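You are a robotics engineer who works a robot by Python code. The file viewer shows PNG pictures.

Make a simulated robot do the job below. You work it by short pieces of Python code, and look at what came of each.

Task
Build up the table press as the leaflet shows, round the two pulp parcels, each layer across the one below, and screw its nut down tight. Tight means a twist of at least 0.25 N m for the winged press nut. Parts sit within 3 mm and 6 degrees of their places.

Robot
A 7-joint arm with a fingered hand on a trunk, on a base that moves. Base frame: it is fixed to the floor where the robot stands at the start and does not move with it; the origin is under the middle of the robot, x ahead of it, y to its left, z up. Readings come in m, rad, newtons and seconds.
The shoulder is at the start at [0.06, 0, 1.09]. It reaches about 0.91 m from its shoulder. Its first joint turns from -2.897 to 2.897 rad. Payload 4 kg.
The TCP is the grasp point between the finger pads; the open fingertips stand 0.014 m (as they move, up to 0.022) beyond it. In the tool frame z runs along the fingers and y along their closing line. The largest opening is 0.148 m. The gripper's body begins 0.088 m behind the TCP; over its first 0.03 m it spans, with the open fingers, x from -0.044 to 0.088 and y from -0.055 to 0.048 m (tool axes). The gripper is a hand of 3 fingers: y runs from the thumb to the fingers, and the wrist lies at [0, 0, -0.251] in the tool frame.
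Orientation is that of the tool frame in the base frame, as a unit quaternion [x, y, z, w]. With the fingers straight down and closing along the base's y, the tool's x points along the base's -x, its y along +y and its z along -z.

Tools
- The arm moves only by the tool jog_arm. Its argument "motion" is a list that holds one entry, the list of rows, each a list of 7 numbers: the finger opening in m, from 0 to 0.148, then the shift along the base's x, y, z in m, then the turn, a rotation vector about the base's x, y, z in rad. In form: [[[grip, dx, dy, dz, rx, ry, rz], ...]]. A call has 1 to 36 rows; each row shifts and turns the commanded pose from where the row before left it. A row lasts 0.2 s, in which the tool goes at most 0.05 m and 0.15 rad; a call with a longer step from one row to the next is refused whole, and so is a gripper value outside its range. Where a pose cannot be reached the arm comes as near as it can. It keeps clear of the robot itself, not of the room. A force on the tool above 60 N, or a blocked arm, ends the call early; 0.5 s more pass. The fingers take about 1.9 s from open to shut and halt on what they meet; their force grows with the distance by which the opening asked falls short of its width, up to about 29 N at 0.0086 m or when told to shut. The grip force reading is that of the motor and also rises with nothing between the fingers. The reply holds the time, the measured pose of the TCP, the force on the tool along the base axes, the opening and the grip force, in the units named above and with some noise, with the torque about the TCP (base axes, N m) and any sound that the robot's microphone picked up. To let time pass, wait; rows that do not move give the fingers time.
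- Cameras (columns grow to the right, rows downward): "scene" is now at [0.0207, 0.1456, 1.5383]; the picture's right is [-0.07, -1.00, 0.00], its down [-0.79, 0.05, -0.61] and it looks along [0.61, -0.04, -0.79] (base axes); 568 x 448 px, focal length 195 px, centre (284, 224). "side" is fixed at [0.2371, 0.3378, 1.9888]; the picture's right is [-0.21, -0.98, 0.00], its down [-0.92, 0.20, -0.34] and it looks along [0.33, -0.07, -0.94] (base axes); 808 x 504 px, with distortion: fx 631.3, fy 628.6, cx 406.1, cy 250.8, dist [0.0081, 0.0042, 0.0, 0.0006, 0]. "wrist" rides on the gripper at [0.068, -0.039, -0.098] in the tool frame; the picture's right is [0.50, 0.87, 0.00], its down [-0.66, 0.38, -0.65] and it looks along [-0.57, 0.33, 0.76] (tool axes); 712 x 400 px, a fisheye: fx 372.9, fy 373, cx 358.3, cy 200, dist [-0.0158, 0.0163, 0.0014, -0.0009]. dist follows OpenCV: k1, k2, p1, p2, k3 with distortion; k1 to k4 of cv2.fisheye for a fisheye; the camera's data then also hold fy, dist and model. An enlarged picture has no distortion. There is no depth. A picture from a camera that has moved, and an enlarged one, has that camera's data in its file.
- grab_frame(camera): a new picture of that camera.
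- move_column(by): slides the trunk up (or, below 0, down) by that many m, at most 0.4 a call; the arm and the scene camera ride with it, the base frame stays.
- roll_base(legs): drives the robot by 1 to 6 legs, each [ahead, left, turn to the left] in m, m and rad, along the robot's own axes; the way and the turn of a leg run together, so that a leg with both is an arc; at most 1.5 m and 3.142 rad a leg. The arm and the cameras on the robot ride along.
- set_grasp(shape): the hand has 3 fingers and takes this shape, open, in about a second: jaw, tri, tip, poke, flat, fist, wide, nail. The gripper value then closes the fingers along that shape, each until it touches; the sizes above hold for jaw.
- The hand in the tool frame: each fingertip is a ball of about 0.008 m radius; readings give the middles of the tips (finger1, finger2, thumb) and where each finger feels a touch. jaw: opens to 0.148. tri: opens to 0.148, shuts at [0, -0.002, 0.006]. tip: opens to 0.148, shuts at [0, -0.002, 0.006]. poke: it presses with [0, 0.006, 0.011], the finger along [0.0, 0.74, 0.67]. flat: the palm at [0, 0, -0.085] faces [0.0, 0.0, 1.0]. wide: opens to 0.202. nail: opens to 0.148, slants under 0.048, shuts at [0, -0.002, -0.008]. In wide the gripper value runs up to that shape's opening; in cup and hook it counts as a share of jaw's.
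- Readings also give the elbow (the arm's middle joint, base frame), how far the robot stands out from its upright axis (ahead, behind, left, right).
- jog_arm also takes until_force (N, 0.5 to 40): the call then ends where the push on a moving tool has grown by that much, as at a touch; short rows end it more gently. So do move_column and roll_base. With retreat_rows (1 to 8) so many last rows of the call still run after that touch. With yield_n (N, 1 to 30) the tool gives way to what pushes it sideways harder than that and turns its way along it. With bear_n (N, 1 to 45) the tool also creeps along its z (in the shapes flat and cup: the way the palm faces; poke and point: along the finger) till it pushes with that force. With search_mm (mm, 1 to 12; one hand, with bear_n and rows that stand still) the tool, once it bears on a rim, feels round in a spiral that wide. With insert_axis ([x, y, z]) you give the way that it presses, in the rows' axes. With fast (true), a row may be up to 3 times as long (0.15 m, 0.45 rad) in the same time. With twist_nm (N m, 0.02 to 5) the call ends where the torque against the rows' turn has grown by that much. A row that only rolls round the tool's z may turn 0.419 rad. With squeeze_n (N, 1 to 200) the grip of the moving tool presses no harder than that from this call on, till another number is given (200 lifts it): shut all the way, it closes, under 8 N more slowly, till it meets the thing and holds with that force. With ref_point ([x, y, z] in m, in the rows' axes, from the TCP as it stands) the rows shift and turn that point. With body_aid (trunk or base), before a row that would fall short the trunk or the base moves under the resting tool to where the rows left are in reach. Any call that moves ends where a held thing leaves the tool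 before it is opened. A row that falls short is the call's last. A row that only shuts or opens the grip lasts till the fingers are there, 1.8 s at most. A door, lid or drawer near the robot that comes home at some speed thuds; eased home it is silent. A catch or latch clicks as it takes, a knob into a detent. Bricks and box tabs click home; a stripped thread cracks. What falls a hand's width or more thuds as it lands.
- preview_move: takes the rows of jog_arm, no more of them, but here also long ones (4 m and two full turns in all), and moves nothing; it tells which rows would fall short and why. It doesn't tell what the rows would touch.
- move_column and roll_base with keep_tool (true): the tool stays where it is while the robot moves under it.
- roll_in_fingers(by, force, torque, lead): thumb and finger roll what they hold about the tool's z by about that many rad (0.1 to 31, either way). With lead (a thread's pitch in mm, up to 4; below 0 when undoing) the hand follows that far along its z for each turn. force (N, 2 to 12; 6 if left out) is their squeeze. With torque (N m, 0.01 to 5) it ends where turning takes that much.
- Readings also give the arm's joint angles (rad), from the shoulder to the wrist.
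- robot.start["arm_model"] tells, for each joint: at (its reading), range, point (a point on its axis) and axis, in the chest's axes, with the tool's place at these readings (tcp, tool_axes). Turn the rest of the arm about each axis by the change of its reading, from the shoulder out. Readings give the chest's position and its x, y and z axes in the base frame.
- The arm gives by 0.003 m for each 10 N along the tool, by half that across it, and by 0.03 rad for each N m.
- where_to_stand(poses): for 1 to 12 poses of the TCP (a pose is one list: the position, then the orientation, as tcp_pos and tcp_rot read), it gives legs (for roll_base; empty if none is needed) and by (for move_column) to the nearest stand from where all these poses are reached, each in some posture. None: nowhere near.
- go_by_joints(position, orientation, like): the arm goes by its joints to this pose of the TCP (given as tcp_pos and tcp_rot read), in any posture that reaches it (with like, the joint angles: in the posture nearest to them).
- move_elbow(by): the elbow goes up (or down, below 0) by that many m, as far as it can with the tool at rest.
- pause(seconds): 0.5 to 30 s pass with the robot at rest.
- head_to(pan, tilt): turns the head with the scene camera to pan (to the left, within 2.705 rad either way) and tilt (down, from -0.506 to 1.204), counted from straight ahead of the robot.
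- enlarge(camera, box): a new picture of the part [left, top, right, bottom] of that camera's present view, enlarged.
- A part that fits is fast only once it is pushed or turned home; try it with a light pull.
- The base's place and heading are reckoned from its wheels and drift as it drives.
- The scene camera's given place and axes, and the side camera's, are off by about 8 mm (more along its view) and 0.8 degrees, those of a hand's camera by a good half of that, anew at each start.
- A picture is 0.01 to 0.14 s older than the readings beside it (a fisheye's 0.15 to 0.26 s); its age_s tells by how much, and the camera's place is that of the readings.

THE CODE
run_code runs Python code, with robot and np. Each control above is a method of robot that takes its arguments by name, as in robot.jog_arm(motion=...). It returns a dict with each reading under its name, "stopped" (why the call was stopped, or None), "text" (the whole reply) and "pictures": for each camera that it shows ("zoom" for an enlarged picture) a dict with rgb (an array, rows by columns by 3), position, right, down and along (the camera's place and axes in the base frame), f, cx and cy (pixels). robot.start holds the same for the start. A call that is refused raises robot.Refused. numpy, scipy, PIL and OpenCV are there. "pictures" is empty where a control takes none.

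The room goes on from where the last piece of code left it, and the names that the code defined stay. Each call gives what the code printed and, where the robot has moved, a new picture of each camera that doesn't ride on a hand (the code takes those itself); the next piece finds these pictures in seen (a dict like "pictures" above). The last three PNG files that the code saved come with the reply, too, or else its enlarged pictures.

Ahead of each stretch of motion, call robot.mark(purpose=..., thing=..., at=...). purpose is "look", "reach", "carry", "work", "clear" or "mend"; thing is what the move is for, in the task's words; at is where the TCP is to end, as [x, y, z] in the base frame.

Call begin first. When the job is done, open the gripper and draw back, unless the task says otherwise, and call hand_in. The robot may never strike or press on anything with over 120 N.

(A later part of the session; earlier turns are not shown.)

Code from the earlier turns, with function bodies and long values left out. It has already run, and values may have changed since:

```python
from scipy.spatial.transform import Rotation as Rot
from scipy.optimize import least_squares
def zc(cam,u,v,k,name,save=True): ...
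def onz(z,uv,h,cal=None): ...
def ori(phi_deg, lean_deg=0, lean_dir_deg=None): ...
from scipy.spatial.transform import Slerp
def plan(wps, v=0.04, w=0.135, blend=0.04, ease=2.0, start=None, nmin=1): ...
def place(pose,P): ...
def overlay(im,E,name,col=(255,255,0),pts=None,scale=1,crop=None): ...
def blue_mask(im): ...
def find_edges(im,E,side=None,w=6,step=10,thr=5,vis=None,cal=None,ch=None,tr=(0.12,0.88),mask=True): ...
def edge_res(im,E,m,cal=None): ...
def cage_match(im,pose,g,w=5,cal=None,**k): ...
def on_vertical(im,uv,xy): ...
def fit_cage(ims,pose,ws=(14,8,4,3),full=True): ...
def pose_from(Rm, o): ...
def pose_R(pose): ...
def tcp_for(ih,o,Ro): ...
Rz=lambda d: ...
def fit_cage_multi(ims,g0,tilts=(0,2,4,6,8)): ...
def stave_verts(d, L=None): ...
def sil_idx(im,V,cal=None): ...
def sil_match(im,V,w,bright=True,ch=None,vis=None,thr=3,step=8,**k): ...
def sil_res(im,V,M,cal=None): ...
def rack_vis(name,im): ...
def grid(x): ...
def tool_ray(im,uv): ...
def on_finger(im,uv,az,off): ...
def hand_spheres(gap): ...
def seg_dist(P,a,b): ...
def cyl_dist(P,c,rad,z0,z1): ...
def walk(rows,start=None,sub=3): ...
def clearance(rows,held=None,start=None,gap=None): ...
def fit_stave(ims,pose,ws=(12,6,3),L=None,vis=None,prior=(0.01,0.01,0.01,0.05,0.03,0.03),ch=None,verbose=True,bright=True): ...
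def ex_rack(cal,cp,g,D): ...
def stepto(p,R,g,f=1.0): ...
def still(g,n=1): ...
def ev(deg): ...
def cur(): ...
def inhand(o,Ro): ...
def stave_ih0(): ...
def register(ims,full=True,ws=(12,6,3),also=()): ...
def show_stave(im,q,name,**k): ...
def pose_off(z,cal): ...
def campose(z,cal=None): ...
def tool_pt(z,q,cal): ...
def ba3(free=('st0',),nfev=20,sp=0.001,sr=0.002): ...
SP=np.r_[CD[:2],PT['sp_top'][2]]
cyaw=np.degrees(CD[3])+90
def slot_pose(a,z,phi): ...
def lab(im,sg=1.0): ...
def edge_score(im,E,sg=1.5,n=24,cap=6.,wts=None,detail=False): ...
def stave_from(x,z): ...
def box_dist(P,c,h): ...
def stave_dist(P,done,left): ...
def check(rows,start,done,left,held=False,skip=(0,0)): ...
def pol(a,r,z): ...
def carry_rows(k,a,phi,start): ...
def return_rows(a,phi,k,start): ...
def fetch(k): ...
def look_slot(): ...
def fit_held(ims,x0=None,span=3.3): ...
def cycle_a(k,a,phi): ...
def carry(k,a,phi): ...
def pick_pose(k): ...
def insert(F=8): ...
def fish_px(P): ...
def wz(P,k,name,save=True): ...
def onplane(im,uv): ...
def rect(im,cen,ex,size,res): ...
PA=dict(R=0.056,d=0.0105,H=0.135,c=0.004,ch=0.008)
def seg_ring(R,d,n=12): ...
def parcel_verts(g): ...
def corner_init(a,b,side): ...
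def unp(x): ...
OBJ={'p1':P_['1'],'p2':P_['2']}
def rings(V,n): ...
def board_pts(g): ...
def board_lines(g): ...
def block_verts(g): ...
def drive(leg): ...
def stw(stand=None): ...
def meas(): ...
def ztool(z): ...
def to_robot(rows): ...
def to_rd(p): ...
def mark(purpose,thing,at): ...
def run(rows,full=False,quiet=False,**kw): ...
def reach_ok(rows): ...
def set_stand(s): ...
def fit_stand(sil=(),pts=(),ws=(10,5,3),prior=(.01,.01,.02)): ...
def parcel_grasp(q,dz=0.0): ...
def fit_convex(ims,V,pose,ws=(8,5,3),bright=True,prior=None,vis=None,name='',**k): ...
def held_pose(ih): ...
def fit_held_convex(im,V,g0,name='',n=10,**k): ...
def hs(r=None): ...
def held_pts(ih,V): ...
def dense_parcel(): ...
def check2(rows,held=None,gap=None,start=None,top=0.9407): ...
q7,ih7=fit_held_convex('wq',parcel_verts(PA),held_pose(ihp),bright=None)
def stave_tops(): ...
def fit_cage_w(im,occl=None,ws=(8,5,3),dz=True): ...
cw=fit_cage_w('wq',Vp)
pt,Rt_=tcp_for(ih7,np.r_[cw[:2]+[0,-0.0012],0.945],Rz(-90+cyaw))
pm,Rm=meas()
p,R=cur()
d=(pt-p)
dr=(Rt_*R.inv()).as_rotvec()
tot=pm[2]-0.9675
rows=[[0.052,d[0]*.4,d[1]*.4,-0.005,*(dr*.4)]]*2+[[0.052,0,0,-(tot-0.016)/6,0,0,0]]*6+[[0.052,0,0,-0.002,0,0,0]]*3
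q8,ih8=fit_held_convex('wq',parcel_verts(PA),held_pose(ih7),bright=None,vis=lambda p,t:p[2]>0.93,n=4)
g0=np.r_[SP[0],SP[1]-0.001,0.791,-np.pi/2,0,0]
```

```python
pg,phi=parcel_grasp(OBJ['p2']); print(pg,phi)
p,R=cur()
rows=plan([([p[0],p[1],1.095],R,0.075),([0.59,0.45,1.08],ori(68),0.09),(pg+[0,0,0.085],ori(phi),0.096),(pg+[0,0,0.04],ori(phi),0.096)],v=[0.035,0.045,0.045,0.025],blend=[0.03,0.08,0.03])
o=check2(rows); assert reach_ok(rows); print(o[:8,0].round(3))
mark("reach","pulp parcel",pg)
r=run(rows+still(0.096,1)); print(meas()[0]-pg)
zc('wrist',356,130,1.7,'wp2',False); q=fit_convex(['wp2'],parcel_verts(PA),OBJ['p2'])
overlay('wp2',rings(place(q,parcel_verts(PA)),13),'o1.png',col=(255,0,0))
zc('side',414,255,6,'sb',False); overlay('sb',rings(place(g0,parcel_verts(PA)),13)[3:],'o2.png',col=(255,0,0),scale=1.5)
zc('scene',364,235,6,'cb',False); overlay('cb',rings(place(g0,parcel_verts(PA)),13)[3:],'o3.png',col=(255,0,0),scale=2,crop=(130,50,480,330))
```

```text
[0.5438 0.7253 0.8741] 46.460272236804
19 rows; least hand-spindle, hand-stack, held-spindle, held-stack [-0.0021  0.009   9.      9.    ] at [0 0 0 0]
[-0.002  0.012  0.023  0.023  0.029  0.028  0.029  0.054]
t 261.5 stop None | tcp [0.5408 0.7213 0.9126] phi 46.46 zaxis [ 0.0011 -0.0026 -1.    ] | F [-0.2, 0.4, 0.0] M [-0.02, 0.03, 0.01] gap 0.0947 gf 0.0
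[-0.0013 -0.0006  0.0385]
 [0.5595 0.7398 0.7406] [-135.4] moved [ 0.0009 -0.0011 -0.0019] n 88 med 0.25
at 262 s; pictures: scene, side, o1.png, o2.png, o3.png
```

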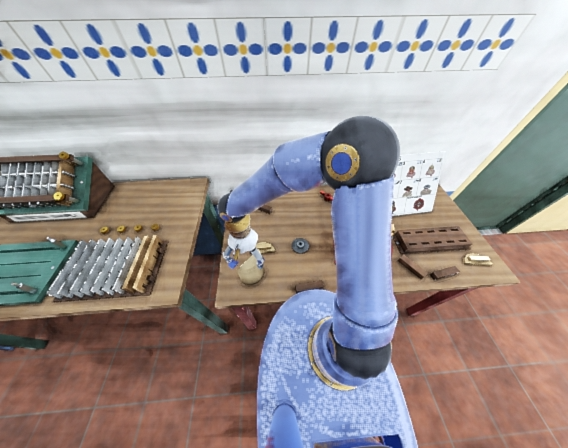

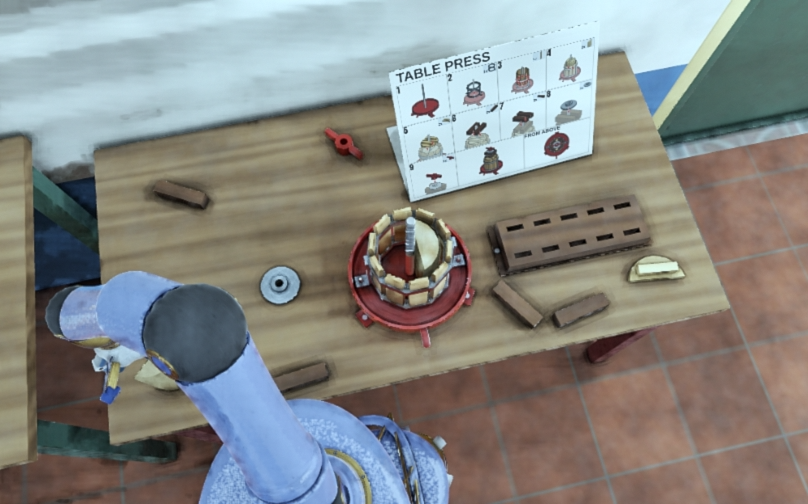

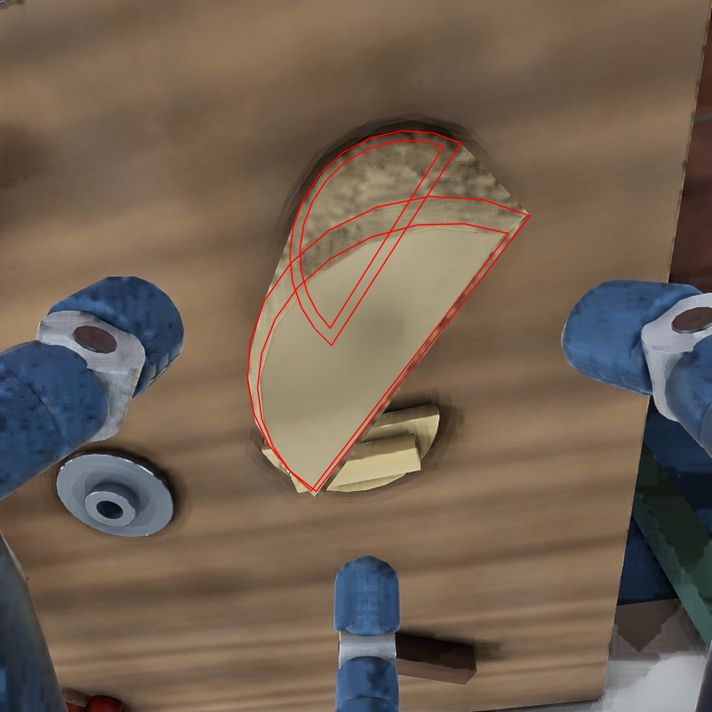

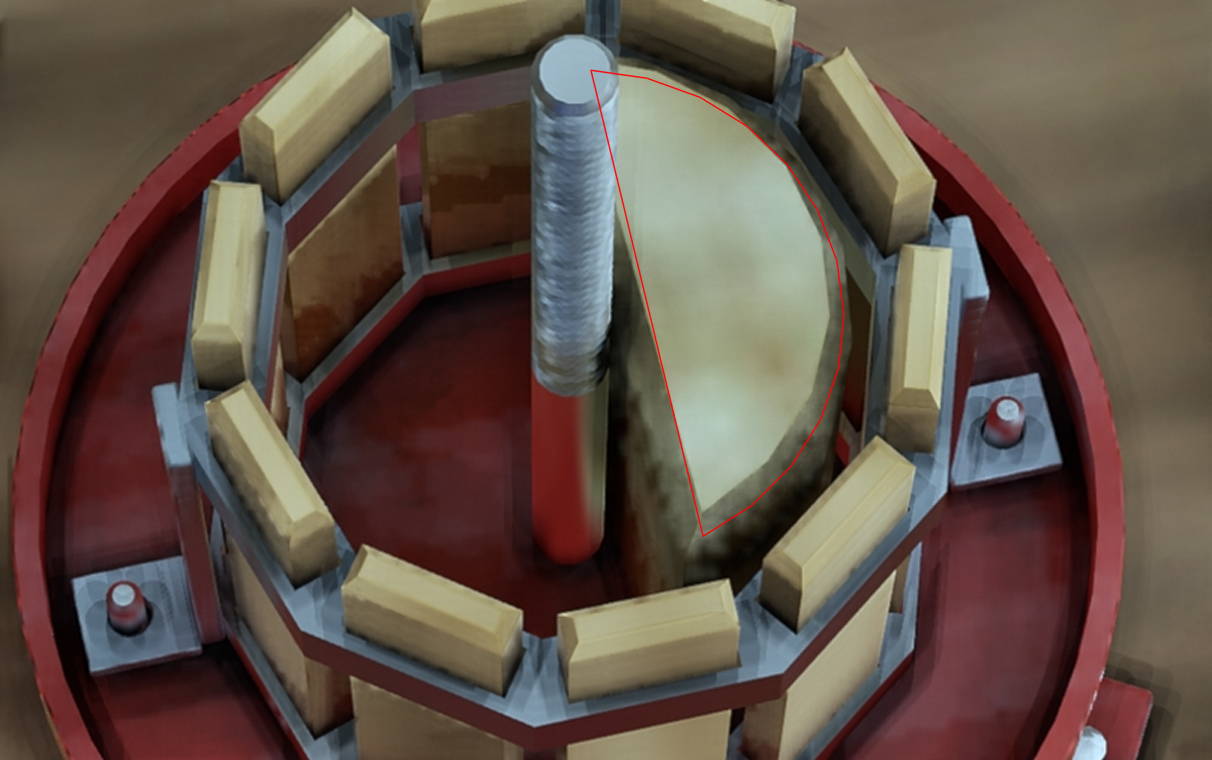

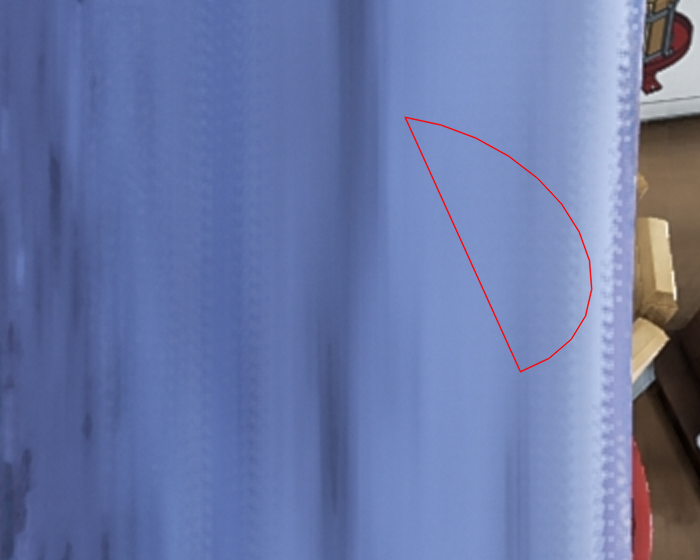

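```python
def top_edges(Rt,dt,H,n=12):
    r=seg_ring(Rt,dt,n); V=np.c_[r,np.full(len(r),H)]; E=np.stack([V,np.roll(V,-1,0)],1); c=V.mean(0); S=[]
    for e in E: t=e[1]-e[0]; nn=np.array([-t[1],t[0],0]); nn*=np.sign(nn@(c-e[0]))/np.linalg.norm(nn); S.append(nn)
    return E,np.array(S)
def fit_top(ims,pose,Rt=0.052,dt=0.0135,free=False,ws=(9,5,3),H=None,zs=0.001,vis=None,n=12):
    H=H or PA['H']; x0=np.r_[pose,Rt,dt]; x=x0.copy(); pr=np.array([.01,.01,zs,.1,.003 if free else 1e-5,.003 if free else 1e-5])
    for w in ws:
        E,S=top_edges(x[4],x[5],H,n); M={im:find_edges(im,place(x[:4],E),pose_R(x[:4]).apply(S),w=w,step=6,thr=1.5,vis=vis) for im in ims}
        s=least_squares(lambda x:np.concatenate([edge_res(im,place(x[:4],top_edges(x[4],x[5],H,n)[0]),m)/1.5 for im,m in M.items()]+[(x-x0)/pr]),x,loss='cauchy',f_scale=max(.7,w/5),x_scale=.001); x=s.x
    print(ims,x[:3],'yaw',np.degrees(x[3]).round(2),'Rt,dt',x[4:],'n',[len(m) for m in M.values()],'med',np.median(np.abs(s.fun)).round(2)); return x
for n in (8,10,12,24):
    xs=fit_top(['s_p2'],OBJ['p2'],free=True,zs=1e-4,n=n)
xw=fit_top(['wp2'],q,free=True,zs=1e-4,n=10)
x1=fit_top(['sb'],np.r_[SP[0]+0.002,SP[1],0.791,-np.pi/2],xs[4],xs[5],zs=1e-4,n=10); print('side: off',x1[:2]-SP[:2])
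x2=fit_top(['wq'],np.r_[SP[0]+0.002,SP[1],0.791,-np.pi/2],xs[4],xs[5],zs=0.002,n=10); cw2=fit_cage_w('wq'); print('wrist: off',x2[:2]-cw2[:2])
x3=fit_top(['wq','sb'],np.r_[SP[0]+0.002,SP[1],0.791,-np.pi/2],xs[4],xs[5],zs=0.005,n=10)
cs_=fit_cage_w('sb',ws=(4,3)); print('spindle top in side',onz('sb',(575/1.5,72/1.5),SP[2])-SP)
overlay('sb',place(x1[:4],top_edges(x1[4],x1[5],PA['H'],10)[0]),'o2.png',col=(255,0,0),scale=2,crop=(330,0,650,400)); overlay('wq',place(x2[:4],top_edges(x1[4],x1[5],PA['H'],10)[0]),'o3.png',col=(255,0,0))
```

```text
['s_p2'] [0.5583 0.7407 0.7425] yaw -133.57 Rt,dt [0.052  0.0136] n [81] med 0.1
['s_p2'] [0.5585 0.7409 0.7425] yaw -133.59 Rt,dt [0.0519 0.0138] n [80] med 0.17
['s_p2'] [0.5584 0.7408 0.7425] yaw -133.58 Rt,dt [0.0518 0.0137] n [81] med 0.23
['s_p2'] [0.5584 0.7408 0.7425] yaw -133.58 Rt,dt [0.0516 0.0137] n [74] med 0.16
['wp2'] [0.5618 0.7417 0.7406] yaw -133.56 Rt,dt [0.054  0.0157] n [76] med 0.23
['sb'] [0.631  0.2499 0.791 ] yaw -88.06 Rt,dt [0.0516 0.0137] n [75] med 0.26
side: off [0.0036 0.    ]
['wq'] [0.6291 0.2491 0.7939] yaw -87.96 Rt,dt [0.0516 0.0137] n [80] med 0.11
wq frame seen - model [-0.0004 -0.0005 -0.0007  0.0012] n 84 med 0.05
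wrist: off [ 0.0021 -0.0002]
['wq', 'sb'] [0.6309 0.2499 0.7916] yaw -88.05 Rt,dt [0.0516 0.0137] n [63, 74] med 0.34
sb frame seen - model [ 0.0004  0.0005 -0.0005  0.0015] n 105 med 0.06
spindle top in side [0.     0.0008 0.    ]
at 262 s; pictures: o2.png, o3.png
```

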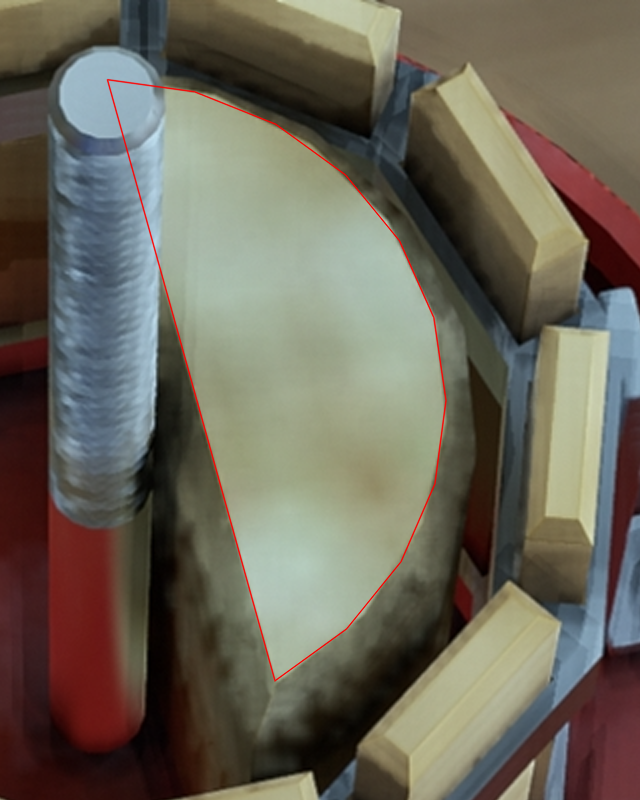

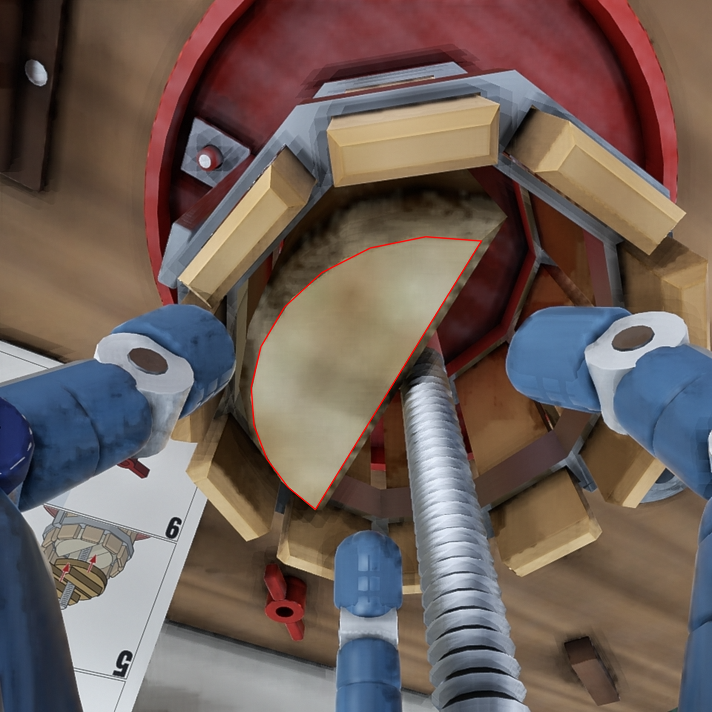

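```python
RT,DT=0.0518,0.0137
x=fit_top(['wp2'],OBJ['p2'],RT,DT,zs=0.003,n=10); q=x[:4]
pg,phi=parcel_grasp(q); pg[2]=q[2]+PA['H']-0.0115+0.0057; pg[:2]+=ev(phi)[:2]*0.001; print(pg,phi)
r=run(plan([(pg,ori(phi),0.092)],v=0.018)); print(meas()[0]-pg)
r=run(still(0.052,6),quiet=True); hs()
```

```text
['wp2'] [0.5591 0.7406 0.7423] yaw -133.56 Rt,dt [0.0518 0.0137] n [76] med 0.2
[0.545  0.7257 0.8723] 46.4398117019434
t 262.9 stop None | tcp [0.5428 0.723  0.8739] phi 45.95 zaxis [ 0.0004 -0.0045 -1.    ] | F [-0.7, 0.1, 0.7] M [0.01, 0.03, 0.0] gap 0.0914 gf 0.0
[-0.0006  0.0006  0.0016]
265.2 None gap 0.0552 gf 12.1 [[0.0201, 0.0183, 0.0028], [-0.0193, 0.0176, 0.0033], [-0.0004, -0.0401, 0.0063]] touch [[0.0199, 0.0125, 0.0036], [-0.019, 0.0122, 0.004], [0.0004, -0.0347, 0.0054]] F [-0.38, -0.16, 0.1] [0.04, -0.02, 0.01]
at 265 s; pictures: scene, side
```

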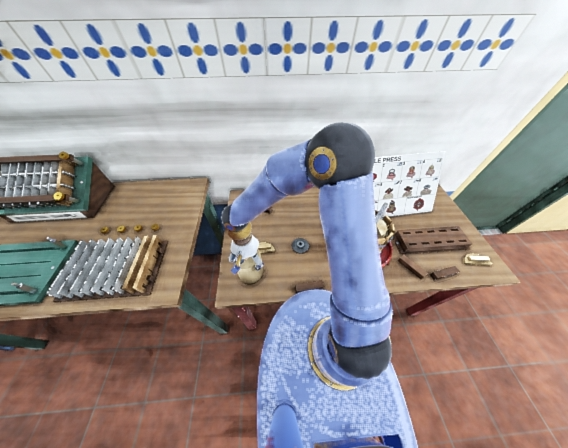

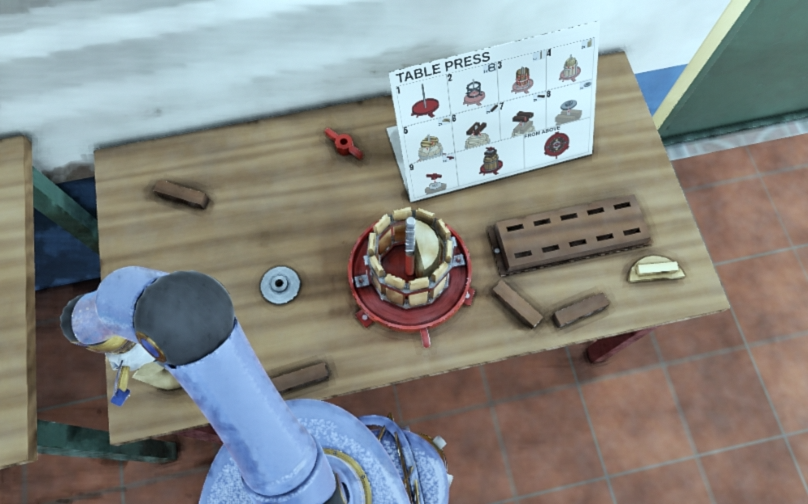

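```python
import inspect
r=run(still(0.052,5),quiet=True); hs()
print(meas()[0],cur()[0])
wz_=zc('wrist',356,130,1.7,'w_p2.png')
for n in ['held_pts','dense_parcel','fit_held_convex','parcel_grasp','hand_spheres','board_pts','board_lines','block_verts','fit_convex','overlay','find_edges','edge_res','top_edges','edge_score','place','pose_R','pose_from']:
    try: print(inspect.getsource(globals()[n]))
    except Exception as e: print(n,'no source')
```

```text
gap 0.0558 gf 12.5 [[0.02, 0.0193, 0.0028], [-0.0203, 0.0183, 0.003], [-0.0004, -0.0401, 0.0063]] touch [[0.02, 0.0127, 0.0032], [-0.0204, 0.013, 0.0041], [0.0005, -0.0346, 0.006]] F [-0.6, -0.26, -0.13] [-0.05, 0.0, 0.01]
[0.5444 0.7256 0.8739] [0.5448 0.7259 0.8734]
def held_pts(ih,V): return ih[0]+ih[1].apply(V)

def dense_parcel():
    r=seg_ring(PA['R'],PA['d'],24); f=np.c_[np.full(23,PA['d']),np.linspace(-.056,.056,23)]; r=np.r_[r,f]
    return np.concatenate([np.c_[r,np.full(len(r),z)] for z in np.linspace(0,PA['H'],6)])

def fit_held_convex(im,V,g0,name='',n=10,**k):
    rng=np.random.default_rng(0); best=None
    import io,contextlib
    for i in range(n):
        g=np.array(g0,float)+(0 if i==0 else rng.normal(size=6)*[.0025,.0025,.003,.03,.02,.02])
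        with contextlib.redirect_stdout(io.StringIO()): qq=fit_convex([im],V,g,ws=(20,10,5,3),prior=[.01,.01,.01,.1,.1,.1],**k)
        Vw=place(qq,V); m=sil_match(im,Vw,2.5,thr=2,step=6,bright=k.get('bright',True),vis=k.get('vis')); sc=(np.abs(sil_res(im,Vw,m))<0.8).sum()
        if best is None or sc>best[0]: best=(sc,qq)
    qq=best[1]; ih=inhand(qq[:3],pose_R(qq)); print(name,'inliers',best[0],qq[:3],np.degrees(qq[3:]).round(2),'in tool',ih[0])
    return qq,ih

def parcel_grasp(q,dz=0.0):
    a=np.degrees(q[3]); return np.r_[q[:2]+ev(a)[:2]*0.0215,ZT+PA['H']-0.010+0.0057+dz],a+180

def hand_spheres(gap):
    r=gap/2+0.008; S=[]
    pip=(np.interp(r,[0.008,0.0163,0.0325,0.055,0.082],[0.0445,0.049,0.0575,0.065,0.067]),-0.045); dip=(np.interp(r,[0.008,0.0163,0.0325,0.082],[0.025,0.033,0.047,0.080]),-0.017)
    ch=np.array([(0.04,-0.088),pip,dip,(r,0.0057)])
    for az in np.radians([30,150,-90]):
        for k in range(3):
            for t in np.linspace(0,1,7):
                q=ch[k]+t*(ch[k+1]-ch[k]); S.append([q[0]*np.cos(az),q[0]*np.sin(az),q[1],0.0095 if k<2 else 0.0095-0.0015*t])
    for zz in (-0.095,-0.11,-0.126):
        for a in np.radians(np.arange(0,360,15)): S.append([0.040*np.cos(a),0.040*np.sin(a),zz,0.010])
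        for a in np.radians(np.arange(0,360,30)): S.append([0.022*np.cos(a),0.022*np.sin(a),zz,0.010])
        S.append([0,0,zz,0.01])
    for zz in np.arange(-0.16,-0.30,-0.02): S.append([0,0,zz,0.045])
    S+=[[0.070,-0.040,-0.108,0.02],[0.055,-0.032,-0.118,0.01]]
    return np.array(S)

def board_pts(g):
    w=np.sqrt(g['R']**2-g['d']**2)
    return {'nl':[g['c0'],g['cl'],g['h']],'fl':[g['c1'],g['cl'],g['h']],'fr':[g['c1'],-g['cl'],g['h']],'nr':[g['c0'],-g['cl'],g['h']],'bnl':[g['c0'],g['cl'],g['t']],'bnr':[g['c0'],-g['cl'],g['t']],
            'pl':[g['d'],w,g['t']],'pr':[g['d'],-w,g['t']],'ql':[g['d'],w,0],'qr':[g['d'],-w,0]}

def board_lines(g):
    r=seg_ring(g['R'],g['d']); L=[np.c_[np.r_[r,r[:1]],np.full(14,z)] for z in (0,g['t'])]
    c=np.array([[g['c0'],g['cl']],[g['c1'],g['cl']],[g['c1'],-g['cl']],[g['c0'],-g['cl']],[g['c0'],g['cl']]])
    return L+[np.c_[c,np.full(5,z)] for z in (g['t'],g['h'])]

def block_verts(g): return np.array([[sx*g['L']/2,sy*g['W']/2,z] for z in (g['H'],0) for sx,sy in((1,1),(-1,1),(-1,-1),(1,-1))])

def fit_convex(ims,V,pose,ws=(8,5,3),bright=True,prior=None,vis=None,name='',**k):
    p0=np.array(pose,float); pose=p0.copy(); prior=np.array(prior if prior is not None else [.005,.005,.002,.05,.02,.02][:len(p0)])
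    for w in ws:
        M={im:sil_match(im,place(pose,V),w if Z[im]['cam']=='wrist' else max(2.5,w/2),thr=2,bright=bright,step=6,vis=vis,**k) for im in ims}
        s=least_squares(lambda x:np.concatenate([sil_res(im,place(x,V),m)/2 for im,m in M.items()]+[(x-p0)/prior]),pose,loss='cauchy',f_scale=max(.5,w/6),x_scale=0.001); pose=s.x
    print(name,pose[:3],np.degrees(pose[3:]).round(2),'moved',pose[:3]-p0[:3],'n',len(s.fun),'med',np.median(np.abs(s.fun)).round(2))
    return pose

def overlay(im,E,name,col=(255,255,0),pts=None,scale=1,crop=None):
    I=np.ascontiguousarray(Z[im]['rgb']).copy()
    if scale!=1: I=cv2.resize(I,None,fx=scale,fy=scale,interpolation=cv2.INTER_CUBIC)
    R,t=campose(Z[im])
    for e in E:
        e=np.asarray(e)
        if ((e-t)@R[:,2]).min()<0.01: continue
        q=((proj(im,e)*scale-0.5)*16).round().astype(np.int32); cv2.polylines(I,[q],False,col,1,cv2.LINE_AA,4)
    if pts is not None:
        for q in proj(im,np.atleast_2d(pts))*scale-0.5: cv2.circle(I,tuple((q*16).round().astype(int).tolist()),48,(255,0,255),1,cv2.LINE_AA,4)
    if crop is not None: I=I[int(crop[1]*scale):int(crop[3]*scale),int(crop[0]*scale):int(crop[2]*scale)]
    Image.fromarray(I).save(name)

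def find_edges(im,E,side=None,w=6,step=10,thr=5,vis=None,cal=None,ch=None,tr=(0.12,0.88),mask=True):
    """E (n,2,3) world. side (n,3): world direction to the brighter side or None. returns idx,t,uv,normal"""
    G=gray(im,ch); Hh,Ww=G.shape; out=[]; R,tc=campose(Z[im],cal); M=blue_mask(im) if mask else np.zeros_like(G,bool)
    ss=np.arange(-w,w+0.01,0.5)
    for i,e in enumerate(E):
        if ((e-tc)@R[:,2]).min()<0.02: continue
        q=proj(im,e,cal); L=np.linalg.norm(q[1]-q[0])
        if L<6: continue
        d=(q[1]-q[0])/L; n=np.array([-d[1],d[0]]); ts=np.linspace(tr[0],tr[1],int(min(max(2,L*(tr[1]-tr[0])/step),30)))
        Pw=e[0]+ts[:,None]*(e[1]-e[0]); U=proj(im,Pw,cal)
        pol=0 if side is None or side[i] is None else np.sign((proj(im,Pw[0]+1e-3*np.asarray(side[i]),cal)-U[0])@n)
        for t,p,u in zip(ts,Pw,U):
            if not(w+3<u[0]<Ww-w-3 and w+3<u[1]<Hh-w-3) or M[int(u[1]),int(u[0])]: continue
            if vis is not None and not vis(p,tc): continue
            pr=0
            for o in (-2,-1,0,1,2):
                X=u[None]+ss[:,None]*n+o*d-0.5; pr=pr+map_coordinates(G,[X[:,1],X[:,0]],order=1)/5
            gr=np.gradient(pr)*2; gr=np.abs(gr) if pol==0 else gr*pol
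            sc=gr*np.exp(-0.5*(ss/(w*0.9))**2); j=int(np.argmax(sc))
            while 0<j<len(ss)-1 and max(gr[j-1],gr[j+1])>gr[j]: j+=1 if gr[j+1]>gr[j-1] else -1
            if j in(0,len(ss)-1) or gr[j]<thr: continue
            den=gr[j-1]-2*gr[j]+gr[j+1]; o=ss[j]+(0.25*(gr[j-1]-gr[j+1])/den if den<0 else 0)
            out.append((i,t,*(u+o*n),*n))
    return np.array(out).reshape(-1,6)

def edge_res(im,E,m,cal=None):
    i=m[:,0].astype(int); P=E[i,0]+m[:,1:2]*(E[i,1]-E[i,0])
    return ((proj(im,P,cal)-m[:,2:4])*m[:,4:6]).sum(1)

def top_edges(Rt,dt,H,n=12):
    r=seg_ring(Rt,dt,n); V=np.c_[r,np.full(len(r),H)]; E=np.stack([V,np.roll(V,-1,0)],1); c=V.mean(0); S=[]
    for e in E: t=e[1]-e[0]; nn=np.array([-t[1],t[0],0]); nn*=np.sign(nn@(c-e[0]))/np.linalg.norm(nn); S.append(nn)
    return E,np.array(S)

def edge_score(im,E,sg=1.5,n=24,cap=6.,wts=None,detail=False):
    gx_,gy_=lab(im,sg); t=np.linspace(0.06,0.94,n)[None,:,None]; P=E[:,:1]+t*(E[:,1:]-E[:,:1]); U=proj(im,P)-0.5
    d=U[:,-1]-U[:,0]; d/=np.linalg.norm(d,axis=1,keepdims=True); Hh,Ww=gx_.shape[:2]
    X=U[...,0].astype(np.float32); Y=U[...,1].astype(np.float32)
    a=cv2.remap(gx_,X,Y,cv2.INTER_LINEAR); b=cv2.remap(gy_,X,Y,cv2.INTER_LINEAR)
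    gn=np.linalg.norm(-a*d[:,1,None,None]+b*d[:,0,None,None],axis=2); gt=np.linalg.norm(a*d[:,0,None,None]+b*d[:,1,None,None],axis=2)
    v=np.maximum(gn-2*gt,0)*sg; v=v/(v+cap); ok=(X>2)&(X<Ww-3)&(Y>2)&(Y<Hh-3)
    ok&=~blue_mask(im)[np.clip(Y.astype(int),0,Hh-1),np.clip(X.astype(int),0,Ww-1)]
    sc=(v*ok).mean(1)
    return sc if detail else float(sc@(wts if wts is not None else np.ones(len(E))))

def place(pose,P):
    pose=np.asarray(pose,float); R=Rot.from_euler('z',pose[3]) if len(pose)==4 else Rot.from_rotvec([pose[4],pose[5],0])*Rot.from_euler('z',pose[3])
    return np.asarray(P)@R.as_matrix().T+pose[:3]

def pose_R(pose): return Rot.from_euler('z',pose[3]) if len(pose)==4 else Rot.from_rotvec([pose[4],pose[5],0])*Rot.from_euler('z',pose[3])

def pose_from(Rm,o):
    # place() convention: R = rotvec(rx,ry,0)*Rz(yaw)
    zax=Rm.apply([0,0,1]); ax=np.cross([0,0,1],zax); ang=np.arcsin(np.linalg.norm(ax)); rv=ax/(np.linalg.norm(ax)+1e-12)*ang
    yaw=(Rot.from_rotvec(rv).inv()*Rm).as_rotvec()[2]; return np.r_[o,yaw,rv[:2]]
at 266 s; pictures: scene, side, w_p2.png.png
```

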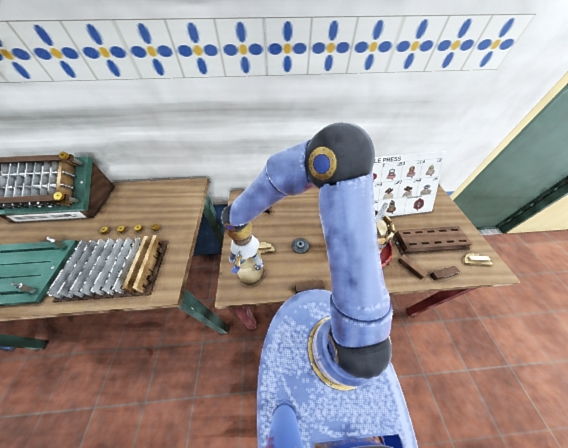

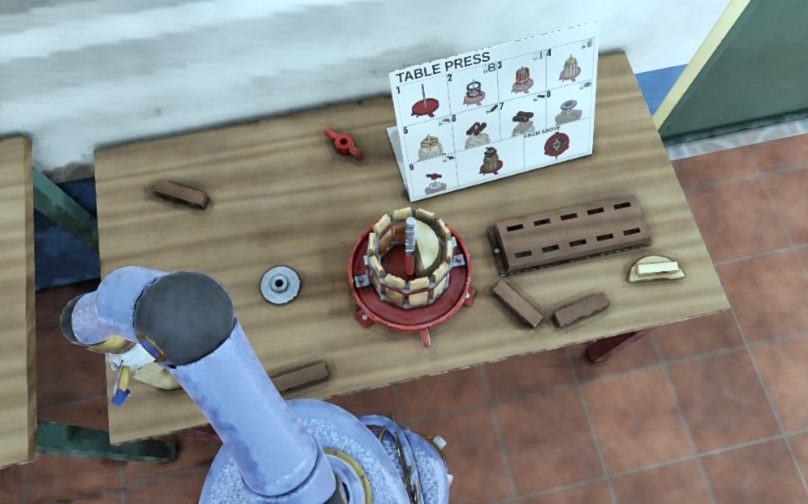

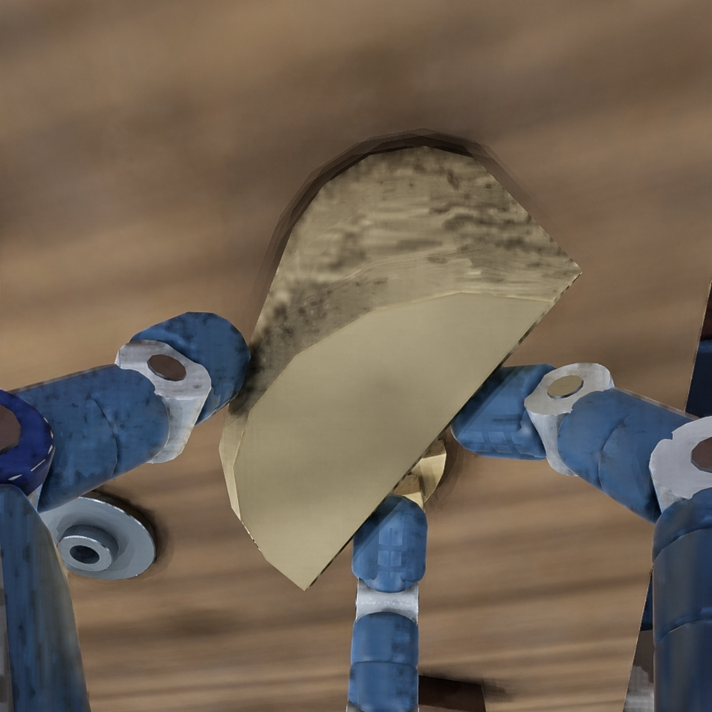

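```python
r=run(still(0.052,6),quiet=True); hs()
print(r['text'])
```

```text
267.7 None gap 0.0558 gf 12.4 [[0.02, 0.0193, 0.0028], [-0.0203, 0.0183, 0.003], [-0.0004, -0.0401, 0.0063]] touch [[0.0201, 0.0134, 0.0045], [-0.0202, 0.0129, 0.0037], [0.0003, -0.0346, 0.0061]] F [-0.56, -0.29, 0.18] [-0.01, -0.06, 0.0]
clock: 267.7
tcp_pos: [0.5427, 0.7223, 0.8739]
tcp_rot: [0.375, 0.927, -0.002, 0.001]
force: [-0.6, -0.5, -0.1]
mean force: [-0.56, -0.29, 0.18]
moment: [-0.01, -0.06, 0.0]
finger_gap: 0.0558
grasp_force: 12.4
shape: jaw
fingertips: [[0.02, 0.0193, 0.0028], [-0.0203, 0.0183, 0.003], [-0.0004, -0.0401, 0.0063]]
touch: [[0.0201, 0.0134, 0.0045], [-0.0202, 0.0129, 0.0037], [0.0003, -0.0346, 0.0061]]
joint angles: [-0.134, 0.569, 0.668, 2.096, -0.578, 0.667, 0.389]
elbow: [0.4377, 0.5235, 1.3614]
joints allow a turn about the tool's z of: [4.014, -3.84]
trunk travel left (down, up): [-0.528, 0.062]
robot x, y, heading: [0.183, 0.4775, -0.007]
stands out: [0.432, 0.315, 0.328, 0.295]
chest position: [0.1804, 0.4766, 1.092]
chest axes: [[1.0, -0.003, 0.0], [0.003, 1.0, -0.0001], [0.0, 0.0001, 1.0]]
head pan, tilt: [-0.068, 0.918]
at 268 s; pictures: scene, side
```

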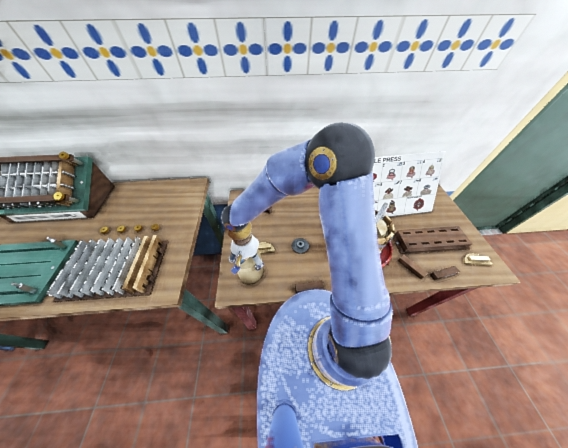

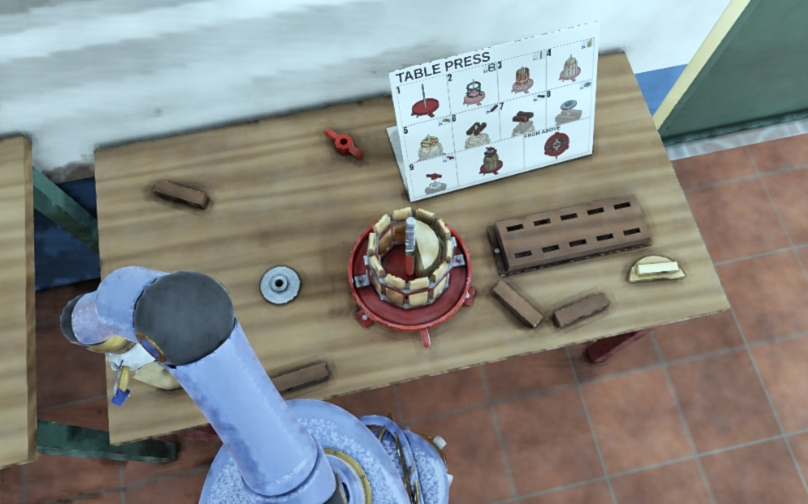

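```python
mark('reach','pulp parcel 2',cur()[0])
r=run(still(0.0485,7),quiet=True); hs()
zc('wrist',356,130,1.7,'w_p2')
```

```text
269.3 None gap 0.0541 gf 19.0 [[0.0194, 0.0177, 0.0029], [-0.0179, 0.0182, 0.0025], [-0.0004, -0.0401, 0.0063]] touch [[0.0188, 0.0133, 0.0021], [-0.018, 0.0133, 0.0042], [0.0002, -0.0348, 0.0059]] F [-0.61, -0.32, -0.09] [-0.03, 0.04, 0.05]
at 269 s; pictures: scene, side, w_p2.png
```

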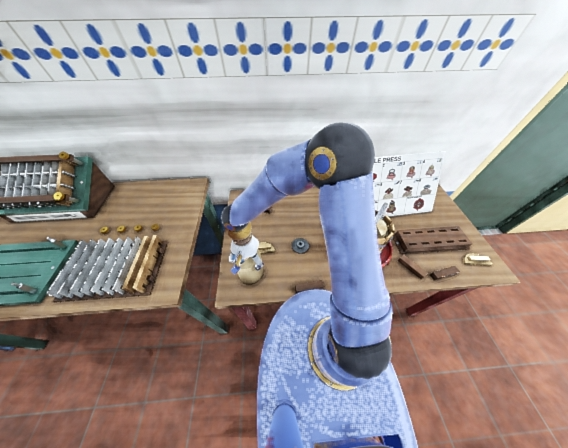

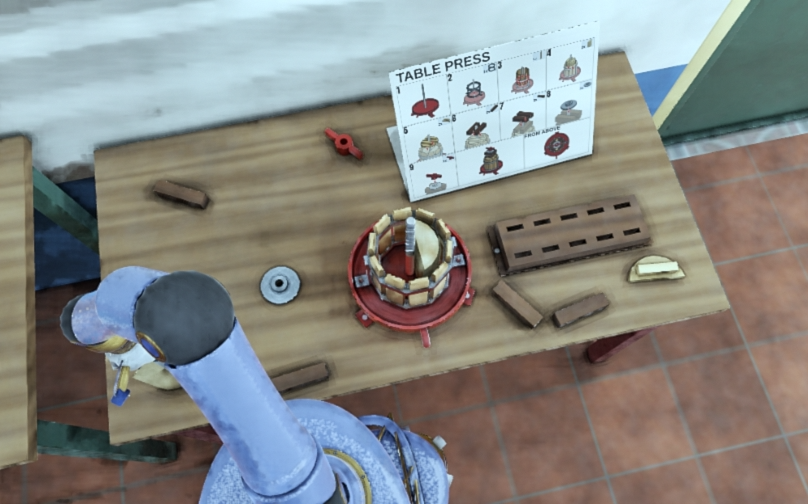

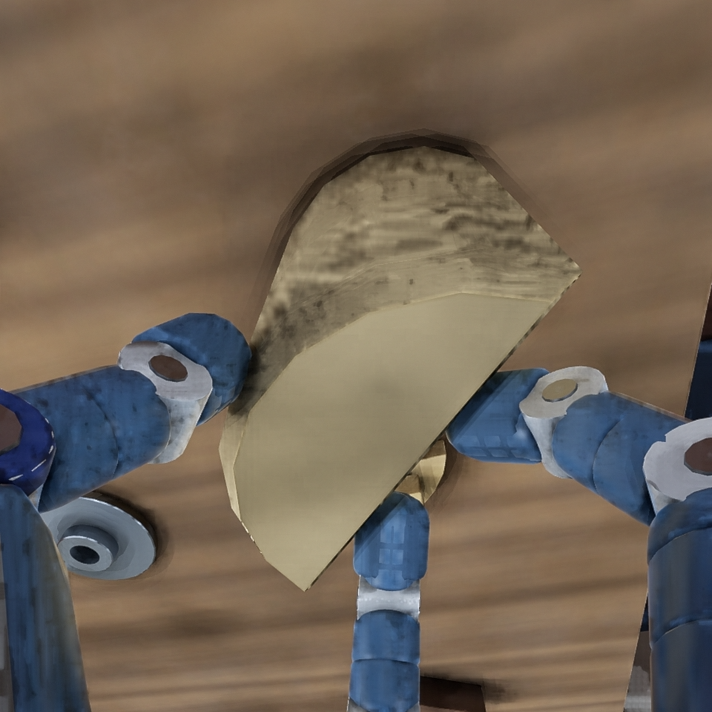

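```python
q2=fit_top(['w_p2'],np.array([0.5591,0.7406,0.7423,np.radians(-133.56)]),RT,DT,n=10)
ih0=inhand(q2[:3],pose_R(q2[:4])); print(ih0[0])
mark('carry','pulp parcel 2',[SP[0],SP[1]+0.0225,0.961])
p,R=cur()
r=run([[0.0485,0,0,dz,0,0,0] for dz in (0.002,0.004,0.006,0.008)]+still(0.0485,1),quiet=True); hs()
zc('wrist',356,130,1.7,'w_p2b')
g=held_pose(ih0); print(g)
q2b=fit_top(['w_p2b'],g[:4],RT,DT,n=10,zs=0.004); print(inhand(q2b[:3],pose_R(q2b[:4]))[0])
```

```text
['w_p2'] [0.5585 0.7414 0.7429] yaw -129.66 Rt,dt [0.0518 0.0137] n [38] med 0.52
[0.0012 0.0215 0.1308]
270.6 None gap 0.0539 gf 18.8 [[0.0194, 0.0177, 0.0029], [-0.0179, 0.0182, 0.0025], [-0.0004, -0.0401, 0.0063]] touch [[0.0198, 0.0126, 0.0034], [-0.0185, 0.0124, 0.0054], [0.0002, -0.035, 0.0057]] F [0.3, 0.7, -5.0] [0.04, -0.04, 0.03]
[ 0.5595  0.7415  0.7647 -2.263   0.0011 -0.0026]
['w_p2b'] [0.5614 0.7417 0.7634] yaw -134.93 Rt,dt [0.0518 0.0137] n [80] med 0.42
[-0.      0.023   0.1321]
at 271 s; pictures: scene, side, w_p2b.png
```

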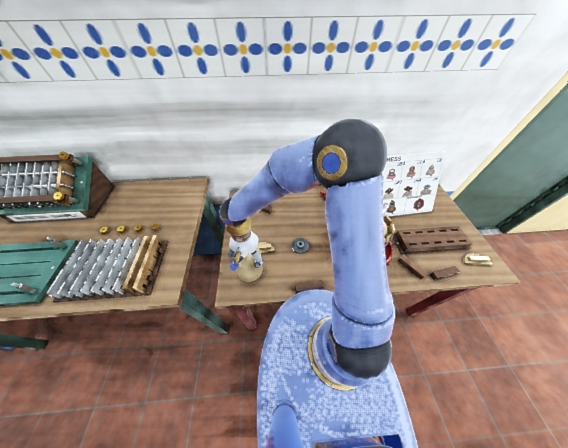

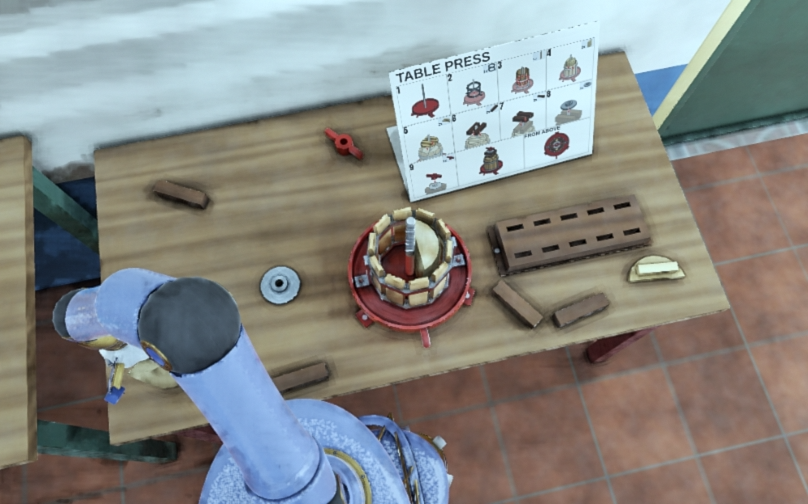

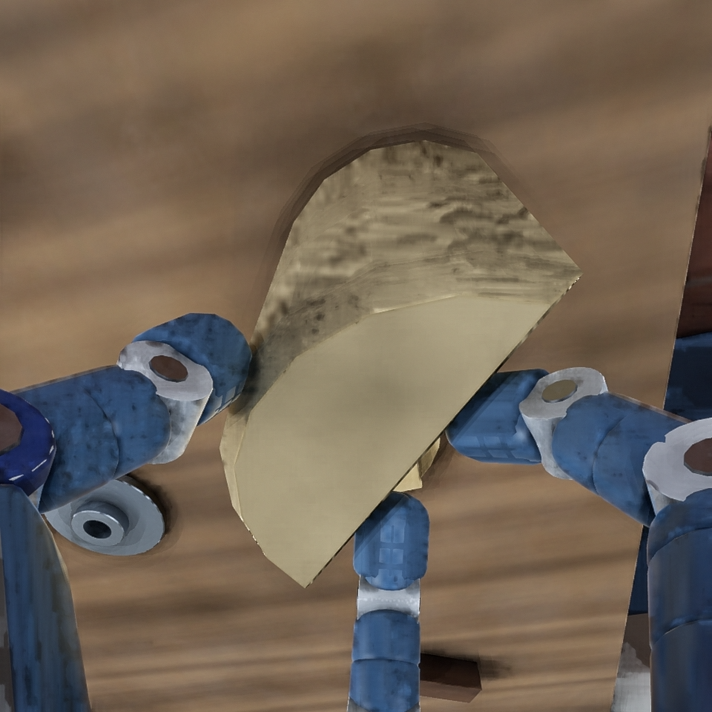

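```python
E,S_=top_edges(RT,DT,PA['H'],10)
overlay('w_p2b',list(place(q2b[:4],E)),'ov.png')
ih2=inhand(q2b[:3],pose_R(q2b[:4])); print(ih2[0],ih2[1].as_rotvec(degrees=True))
o=np.array([SP[0],SP[1]+0.002,0.955]); Rt_=Rot.from_euler('z',90,degrees=True)
pt,Rt=tcp_for(ih2,o,Rt_); print(pt,Rt.as_quat(), np.degrees(np.arctan2(*Rt.apply([0,1,0])[[1,0]])))
p,R=cur()
sl=Slerp([0,1],Rot.concatenate([R,Rt]))
wps=[(p+[0.005,-0.03,0.07],sl(0.12),0.0485),(pt+[-0.012,0.14,0.008],sl(0.85),0.0485),(pt+[0,0.045,0.004],Rt,0.0485),(pt,Rt,0.0485)]
rows=plan(wps,v=[0.035,0.035,0.03,0.018],w=0.125,blend=[0.06,0.05,0.02],ease=2.5)
o_=check2(rows,held_pts(ih2,dense_parcel()),gap=0.040)
print(reach_ok(rows)); print(o_.round(3)[-12:])
```

```text
[-0.      0.023   0.1321] [ 128.2441 -126.0308   -0.2636]
[0.6276 0.2748 1.0871] [-1.     -0.0087  0.0022  0.0002] -89.00263307867934
25 rows; least hand-spindle, hand-stack, held-spindle, held-stack [0.0277 0.1326 0.0032 0.0143] at [24 24 24 24]
True
[[0.182 0.166 0.191 0.114]
 [0.169 0.159 0.176 0.099]
 [0.156 0.154 0.162 0.085]
 [0.142 0.15  0.149 0.073]
 [0.128 0.147 0.133 0.059]
 [0.106 0.142 0.108 0.037]
 [0.081 0.138 0.081 0.02 ]
 [0.058 0.137 0.053 0.018]
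 [0.044 0.135 0.033 0.017]
 [0.033 0.134 0.017 0.016]
 [0.029 0.133 0.007 0.015]
 [0.028 0.133 0.003 0.014]]
at 271 s; pictures: scene, side, ov.png
```

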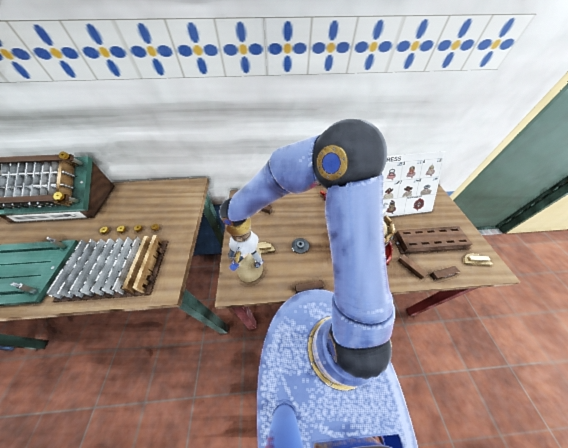

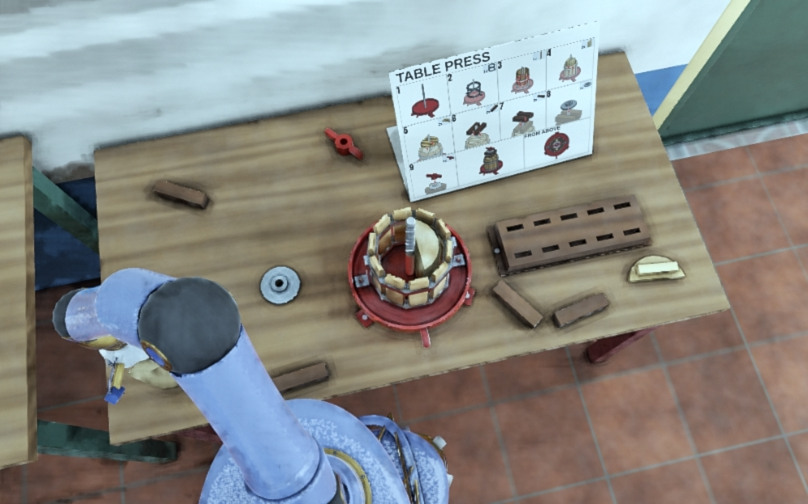

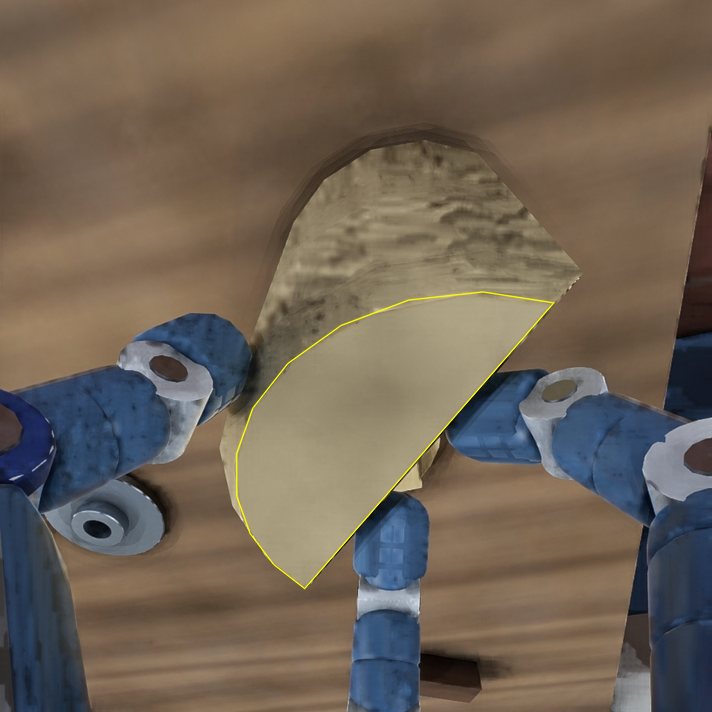

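```python
wps[-1]=(pt+[0,0.0015,0],Rt,0.0485)
rows=plan(wps,v=[0.035,0.035,0.03,0.016],w=0.125,blend=[0.06,0.05,0.02],ease=2.5)
r=run(rows+still(0.0485,2),quiet=True); hs(); print(meas()[0],cur()[0])
zc('wrist',356,130,1.7,'w_p2c'); zc('side',414,255,6,'s_p2c'); zc('scene',365,232,6,'c_p2c')
```

```text
276.2 None gap 0.0526 gf 13.9 [[0.0162, 0.0176, 0.0029], [-0.0164, 0.0168, 0.0042], [-0.0004, -0.0401, 0.0063]] touch [[0.0154, 0.0132, 0.0097], [-0.0167, 0.012, 0.0087], [0.0, -0.0349, 0.0057]] F [-0.19, -0.01, -4.84] [-0.05, -0.02, 0.0]
[0.6286 0.2758 1.0853] [0.6279 0.2762 1.086 ]
at 276 s; pictures: scene, side, w_p2c.png, s_p2c.png, c_p2c.png
```

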